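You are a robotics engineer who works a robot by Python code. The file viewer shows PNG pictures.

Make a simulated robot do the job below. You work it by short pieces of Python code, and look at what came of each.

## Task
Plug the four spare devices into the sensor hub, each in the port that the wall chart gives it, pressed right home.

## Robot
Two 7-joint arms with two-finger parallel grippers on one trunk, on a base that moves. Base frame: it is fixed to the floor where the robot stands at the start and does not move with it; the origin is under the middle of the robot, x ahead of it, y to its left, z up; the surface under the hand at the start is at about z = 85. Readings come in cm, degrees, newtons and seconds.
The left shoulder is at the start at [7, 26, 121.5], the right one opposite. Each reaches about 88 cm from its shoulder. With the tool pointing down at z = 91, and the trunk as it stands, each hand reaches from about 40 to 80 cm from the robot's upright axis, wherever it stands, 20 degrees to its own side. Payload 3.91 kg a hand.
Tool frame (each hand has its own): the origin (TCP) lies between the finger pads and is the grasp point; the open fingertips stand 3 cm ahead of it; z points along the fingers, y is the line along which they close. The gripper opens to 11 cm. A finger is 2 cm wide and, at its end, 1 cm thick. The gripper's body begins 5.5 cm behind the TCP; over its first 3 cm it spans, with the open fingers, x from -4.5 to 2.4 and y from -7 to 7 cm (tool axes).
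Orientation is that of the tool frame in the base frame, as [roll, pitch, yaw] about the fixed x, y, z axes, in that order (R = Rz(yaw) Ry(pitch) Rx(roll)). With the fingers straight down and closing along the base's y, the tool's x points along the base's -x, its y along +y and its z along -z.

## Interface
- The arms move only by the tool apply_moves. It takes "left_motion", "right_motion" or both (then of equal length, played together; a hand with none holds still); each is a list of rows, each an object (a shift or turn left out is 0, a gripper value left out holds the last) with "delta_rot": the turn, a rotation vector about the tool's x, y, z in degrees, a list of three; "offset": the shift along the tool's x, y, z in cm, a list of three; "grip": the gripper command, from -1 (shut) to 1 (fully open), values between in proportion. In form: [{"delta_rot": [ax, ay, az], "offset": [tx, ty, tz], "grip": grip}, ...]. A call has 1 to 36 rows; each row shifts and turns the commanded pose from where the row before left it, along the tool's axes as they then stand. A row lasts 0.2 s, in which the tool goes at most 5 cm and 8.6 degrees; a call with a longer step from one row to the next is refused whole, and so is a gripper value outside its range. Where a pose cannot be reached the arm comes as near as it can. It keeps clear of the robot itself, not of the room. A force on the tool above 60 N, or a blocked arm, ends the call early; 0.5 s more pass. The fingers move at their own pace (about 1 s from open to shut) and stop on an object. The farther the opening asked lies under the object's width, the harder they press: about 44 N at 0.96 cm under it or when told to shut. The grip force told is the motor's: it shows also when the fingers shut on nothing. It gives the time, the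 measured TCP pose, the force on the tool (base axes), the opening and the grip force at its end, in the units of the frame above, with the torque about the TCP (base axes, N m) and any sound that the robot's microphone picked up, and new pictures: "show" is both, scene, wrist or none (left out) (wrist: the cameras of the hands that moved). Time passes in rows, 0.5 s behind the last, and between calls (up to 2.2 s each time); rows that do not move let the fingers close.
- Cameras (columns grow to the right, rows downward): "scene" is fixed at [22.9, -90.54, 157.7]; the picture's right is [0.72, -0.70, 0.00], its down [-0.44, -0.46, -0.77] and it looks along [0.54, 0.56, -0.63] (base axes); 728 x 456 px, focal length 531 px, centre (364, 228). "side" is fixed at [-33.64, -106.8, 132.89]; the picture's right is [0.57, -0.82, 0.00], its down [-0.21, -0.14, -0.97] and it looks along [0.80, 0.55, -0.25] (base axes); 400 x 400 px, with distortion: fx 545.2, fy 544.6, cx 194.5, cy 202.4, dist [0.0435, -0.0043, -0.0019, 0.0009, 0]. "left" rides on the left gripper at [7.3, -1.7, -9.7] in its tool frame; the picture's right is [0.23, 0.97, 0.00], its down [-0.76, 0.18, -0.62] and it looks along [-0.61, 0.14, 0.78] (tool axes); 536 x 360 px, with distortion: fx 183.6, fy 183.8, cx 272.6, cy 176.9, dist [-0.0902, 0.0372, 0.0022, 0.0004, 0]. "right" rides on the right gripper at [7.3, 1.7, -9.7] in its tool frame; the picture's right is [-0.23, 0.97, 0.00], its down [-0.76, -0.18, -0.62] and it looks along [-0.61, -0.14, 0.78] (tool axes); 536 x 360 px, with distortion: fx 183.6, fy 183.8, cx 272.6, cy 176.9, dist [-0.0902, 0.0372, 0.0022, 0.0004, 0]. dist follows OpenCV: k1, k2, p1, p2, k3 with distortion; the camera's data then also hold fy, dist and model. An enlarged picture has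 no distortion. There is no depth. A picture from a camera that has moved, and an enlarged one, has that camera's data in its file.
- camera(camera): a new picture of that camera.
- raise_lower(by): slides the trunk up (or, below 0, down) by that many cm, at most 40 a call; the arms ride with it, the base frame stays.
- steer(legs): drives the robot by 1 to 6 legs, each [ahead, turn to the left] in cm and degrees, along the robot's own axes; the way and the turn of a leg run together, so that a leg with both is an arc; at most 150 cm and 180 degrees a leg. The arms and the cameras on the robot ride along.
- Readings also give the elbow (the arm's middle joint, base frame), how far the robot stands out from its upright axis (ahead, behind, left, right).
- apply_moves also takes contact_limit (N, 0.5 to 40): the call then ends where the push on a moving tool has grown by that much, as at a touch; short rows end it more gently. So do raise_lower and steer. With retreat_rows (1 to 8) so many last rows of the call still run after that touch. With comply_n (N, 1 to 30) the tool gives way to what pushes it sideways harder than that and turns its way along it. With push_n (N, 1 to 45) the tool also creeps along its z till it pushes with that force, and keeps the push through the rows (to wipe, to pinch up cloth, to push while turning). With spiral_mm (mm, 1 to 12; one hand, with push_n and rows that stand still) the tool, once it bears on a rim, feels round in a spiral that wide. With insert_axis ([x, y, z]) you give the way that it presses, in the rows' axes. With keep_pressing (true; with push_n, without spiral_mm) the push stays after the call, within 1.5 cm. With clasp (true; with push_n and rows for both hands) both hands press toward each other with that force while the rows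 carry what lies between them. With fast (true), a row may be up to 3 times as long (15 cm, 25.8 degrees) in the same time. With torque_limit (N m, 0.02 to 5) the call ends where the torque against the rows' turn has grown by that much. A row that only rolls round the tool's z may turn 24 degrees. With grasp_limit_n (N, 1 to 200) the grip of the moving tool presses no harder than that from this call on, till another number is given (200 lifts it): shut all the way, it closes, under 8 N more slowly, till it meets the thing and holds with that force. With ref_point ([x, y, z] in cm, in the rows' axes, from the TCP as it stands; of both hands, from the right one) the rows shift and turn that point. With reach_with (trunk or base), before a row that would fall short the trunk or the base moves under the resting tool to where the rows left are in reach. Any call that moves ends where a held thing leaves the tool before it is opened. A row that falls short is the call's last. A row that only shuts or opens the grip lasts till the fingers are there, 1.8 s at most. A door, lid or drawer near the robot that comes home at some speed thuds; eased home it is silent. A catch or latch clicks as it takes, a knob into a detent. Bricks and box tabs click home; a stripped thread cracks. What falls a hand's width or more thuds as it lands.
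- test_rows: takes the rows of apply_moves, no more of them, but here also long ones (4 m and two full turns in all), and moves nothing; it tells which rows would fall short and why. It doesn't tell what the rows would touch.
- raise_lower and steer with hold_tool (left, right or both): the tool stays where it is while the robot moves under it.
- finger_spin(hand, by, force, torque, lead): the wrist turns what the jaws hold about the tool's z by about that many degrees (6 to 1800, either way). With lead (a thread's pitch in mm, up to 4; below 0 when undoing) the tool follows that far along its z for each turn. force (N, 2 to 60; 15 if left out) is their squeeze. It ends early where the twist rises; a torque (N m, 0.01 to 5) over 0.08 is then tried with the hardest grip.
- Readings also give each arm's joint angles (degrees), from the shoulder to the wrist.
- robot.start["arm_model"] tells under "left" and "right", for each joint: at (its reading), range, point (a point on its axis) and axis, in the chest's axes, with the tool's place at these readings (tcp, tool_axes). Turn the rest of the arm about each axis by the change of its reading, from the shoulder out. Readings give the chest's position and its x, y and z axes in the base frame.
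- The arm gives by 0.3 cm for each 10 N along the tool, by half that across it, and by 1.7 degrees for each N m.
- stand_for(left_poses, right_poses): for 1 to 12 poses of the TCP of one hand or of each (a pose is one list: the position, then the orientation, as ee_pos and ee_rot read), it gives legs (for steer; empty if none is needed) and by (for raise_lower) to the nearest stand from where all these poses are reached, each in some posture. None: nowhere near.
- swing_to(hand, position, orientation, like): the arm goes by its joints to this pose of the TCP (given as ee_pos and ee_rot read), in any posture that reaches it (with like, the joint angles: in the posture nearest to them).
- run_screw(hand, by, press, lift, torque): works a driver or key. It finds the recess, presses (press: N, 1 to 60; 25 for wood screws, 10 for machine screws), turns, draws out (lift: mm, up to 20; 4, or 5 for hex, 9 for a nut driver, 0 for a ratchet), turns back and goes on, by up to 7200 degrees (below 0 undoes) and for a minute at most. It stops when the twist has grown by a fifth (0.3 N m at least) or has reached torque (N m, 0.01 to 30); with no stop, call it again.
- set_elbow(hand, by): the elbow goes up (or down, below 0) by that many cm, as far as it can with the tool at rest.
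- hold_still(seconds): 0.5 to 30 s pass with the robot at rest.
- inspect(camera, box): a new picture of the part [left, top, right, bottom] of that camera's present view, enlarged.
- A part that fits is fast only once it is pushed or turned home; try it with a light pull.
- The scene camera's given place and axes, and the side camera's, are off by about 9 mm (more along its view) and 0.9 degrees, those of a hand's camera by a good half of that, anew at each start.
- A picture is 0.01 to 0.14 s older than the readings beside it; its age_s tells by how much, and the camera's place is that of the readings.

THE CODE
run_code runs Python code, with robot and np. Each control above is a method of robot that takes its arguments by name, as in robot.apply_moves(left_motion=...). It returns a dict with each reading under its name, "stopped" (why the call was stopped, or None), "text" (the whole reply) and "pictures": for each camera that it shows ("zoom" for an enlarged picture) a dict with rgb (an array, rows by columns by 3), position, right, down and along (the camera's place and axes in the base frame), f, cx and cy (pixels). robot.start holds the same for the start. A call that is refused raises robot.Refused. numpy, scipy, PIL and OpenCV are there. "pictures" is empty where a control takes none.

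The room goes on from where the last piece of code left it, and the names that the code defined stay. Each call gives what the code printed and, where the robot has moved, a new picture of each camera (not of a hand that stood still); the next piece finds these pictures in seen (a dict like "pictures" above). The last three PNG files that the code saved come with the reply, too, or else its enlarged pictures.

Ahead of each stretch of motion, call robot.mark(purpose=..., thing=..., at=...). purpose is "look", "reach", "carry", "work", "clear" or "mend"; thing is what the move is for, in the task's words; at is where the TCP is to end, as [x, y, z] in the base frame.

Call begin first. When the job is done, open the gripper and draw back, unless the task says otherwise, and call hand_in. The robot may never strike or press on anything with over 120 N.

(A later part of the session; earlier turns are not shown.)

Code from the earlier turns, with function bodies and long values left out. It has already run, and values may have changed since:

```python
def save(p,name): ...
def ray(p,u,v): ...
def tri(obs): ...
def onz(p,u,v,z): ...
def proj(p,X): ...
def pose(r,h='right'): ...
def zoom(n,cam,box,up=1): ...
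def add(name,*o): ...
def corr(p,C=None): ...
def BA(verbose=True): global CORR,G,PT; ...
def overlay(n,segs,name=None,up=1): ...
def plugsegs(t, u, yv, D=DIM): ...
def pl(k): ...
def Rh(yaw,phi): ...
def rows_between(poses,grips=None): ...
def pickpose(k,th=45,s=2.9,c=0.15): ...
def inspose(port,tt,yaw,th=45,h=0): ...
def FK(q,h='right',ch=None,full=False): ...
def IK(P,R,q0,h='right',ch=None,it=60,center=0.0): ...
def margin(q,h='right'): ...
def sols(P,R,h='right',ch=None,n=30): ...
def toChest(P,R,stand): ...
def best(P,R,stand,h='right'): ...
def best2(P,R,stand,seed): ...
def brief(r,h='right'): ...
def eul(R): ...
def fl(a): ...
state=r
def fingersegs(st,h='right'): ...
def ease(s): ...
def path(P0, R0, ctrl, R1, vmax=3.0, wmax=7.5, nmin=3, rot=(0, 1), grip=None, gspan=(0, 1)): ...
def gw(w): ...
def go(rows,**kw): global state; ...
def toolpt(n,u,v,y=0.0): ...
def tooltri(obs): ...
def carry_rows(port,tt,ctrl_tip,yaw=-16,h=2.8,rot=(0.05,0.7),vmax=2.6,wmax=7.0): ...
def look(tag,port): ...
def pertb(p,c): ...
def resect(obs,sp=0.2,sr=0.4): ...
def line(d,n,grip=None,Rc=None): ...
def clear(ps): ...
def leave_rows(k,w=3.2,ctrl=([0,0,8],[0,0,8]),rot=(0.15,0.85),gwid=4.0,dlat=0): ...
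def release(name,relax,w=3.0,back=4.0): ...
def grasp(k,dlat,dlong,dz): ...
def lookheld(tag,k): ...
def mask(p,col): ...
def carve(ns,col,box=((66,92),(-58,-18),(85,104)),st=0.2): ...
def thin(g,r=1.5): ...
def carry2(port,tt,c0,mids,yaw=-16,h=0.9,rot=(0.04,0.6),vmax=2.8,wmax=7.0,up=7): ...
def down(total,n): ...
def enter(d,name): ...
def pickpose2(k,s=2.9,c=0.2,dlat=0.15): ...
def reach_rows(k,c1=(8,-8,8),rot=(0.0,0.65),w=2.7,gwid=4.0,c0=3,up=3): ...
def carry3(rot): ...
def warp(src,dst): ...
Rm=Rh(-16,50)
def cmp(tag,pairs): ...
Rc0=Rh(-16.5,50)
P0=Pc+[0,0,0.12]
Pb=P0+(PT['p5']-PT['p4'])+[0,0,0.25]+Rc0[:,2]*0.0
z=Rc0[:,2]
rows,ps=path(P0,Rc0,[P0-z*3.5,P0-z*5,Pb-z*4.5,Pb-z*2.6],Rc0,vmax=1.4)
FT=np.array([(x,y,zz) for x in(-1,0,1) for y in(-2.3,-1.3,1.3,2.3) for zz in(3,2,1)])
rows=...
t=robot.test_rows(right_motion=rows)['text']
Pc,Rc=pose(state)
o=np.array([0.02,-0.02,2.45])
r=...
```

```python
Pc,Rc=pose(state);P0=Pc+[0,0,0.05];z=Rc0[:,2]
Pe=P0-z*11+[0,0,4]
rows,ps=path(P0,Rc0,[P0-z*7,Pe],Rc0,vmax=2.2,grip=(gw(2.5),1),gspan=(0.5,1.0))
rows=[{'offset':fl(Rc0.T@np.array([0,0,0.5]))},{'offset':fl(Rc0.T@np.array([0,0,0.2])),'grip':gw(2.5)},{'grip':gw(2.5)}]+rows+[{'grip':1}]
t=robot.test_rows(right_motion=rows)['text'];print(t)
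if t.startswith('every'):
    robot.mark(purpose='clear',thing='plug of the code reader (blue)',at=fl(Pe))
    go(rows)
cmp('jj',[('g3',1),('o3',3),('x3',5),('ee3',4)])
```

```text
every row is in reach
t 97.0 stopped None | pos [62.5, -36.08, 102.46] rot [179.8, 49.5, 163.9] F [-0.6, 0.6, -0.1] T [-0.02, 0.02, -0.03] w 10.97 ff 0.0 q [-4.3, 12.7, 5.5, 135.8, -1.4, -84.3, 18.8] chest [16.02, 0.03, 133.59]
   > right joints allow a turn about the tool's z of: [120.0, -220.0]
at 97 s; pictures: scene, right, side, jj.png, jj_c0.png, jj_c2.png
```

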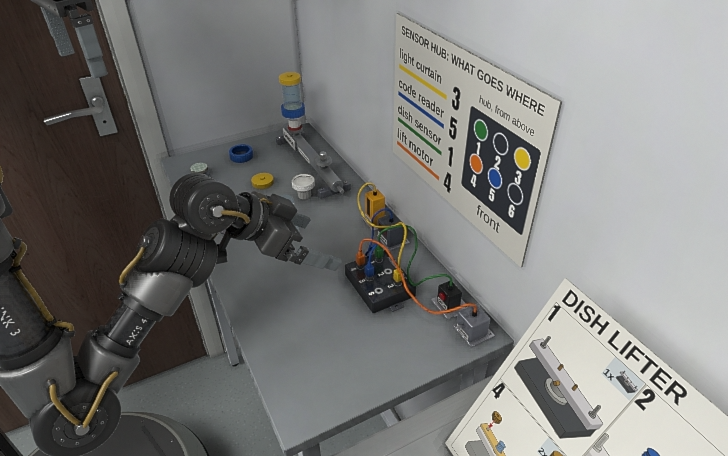

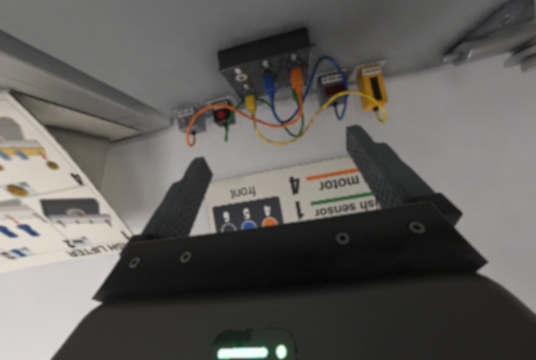

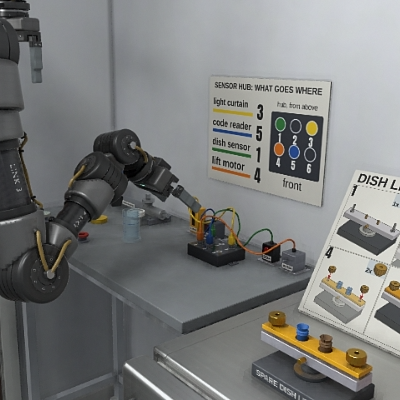

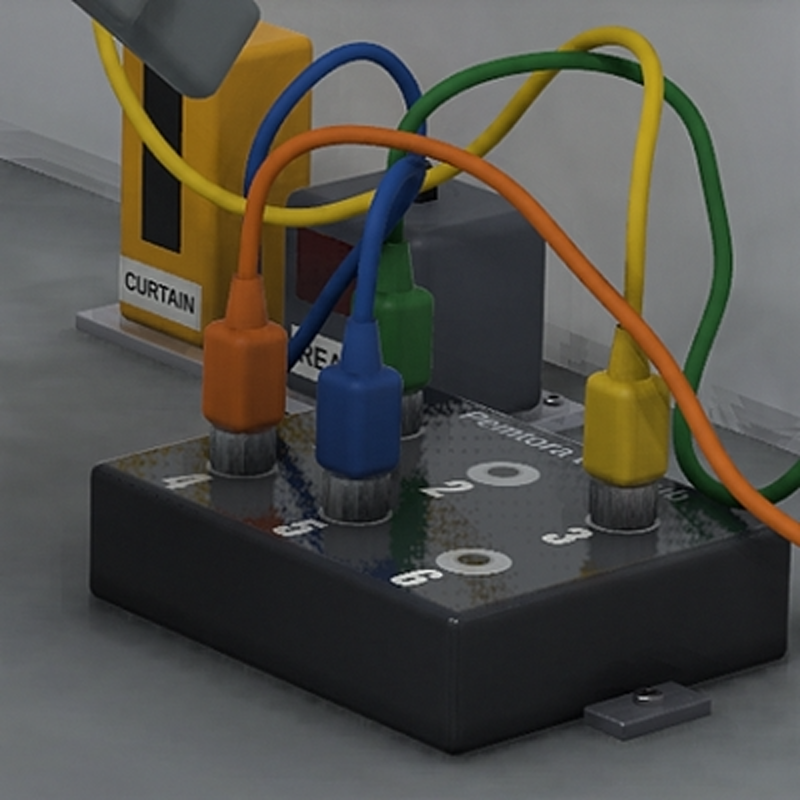

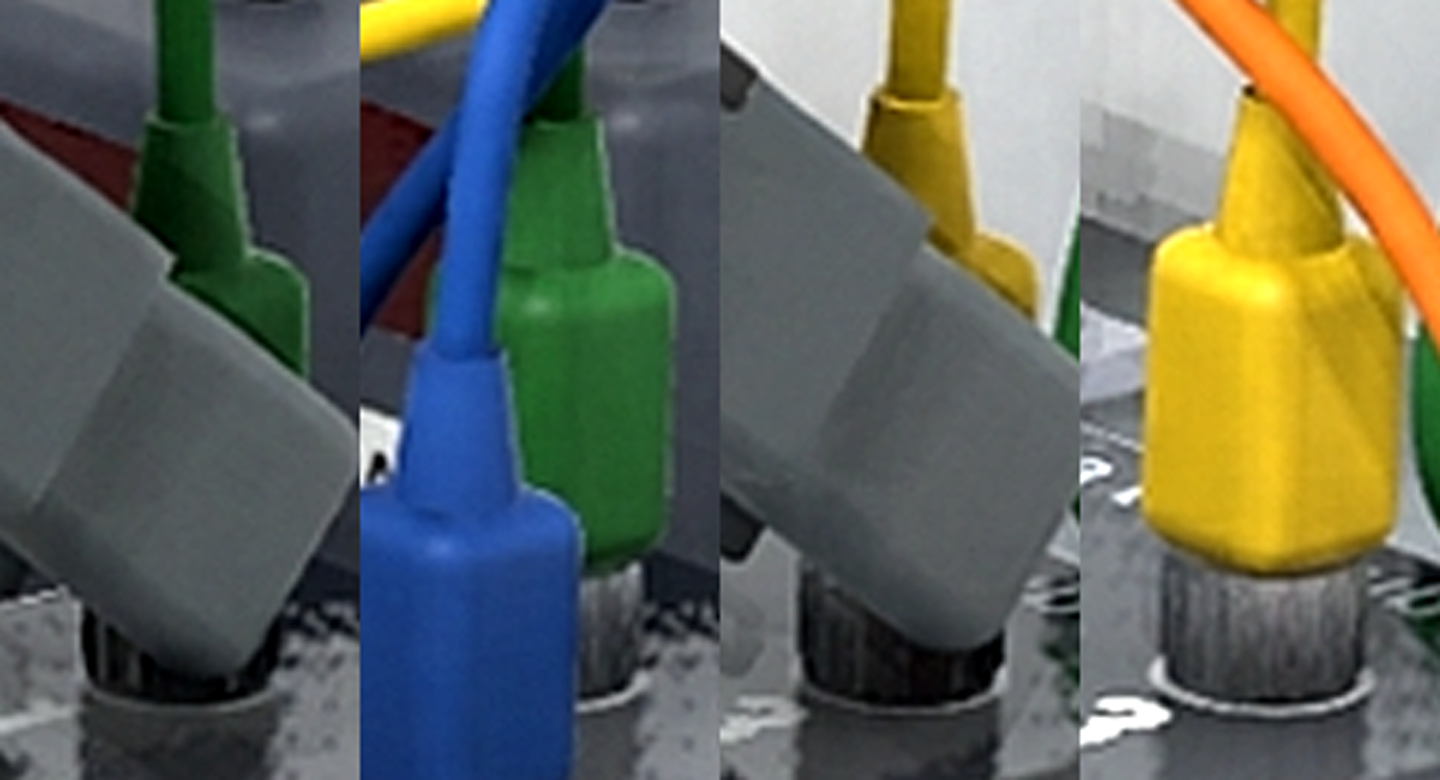

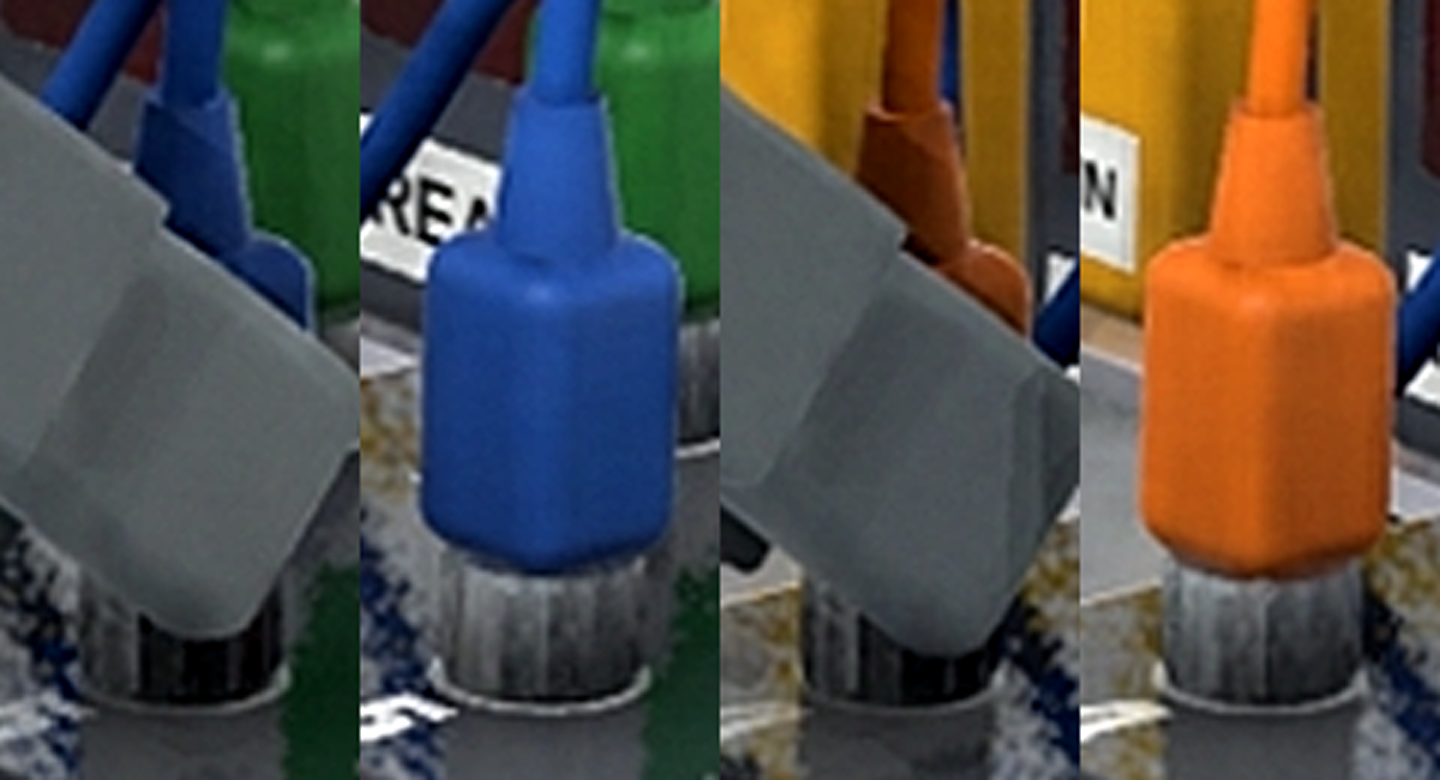

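Request:
hand_in()

```text
Handed in.
```

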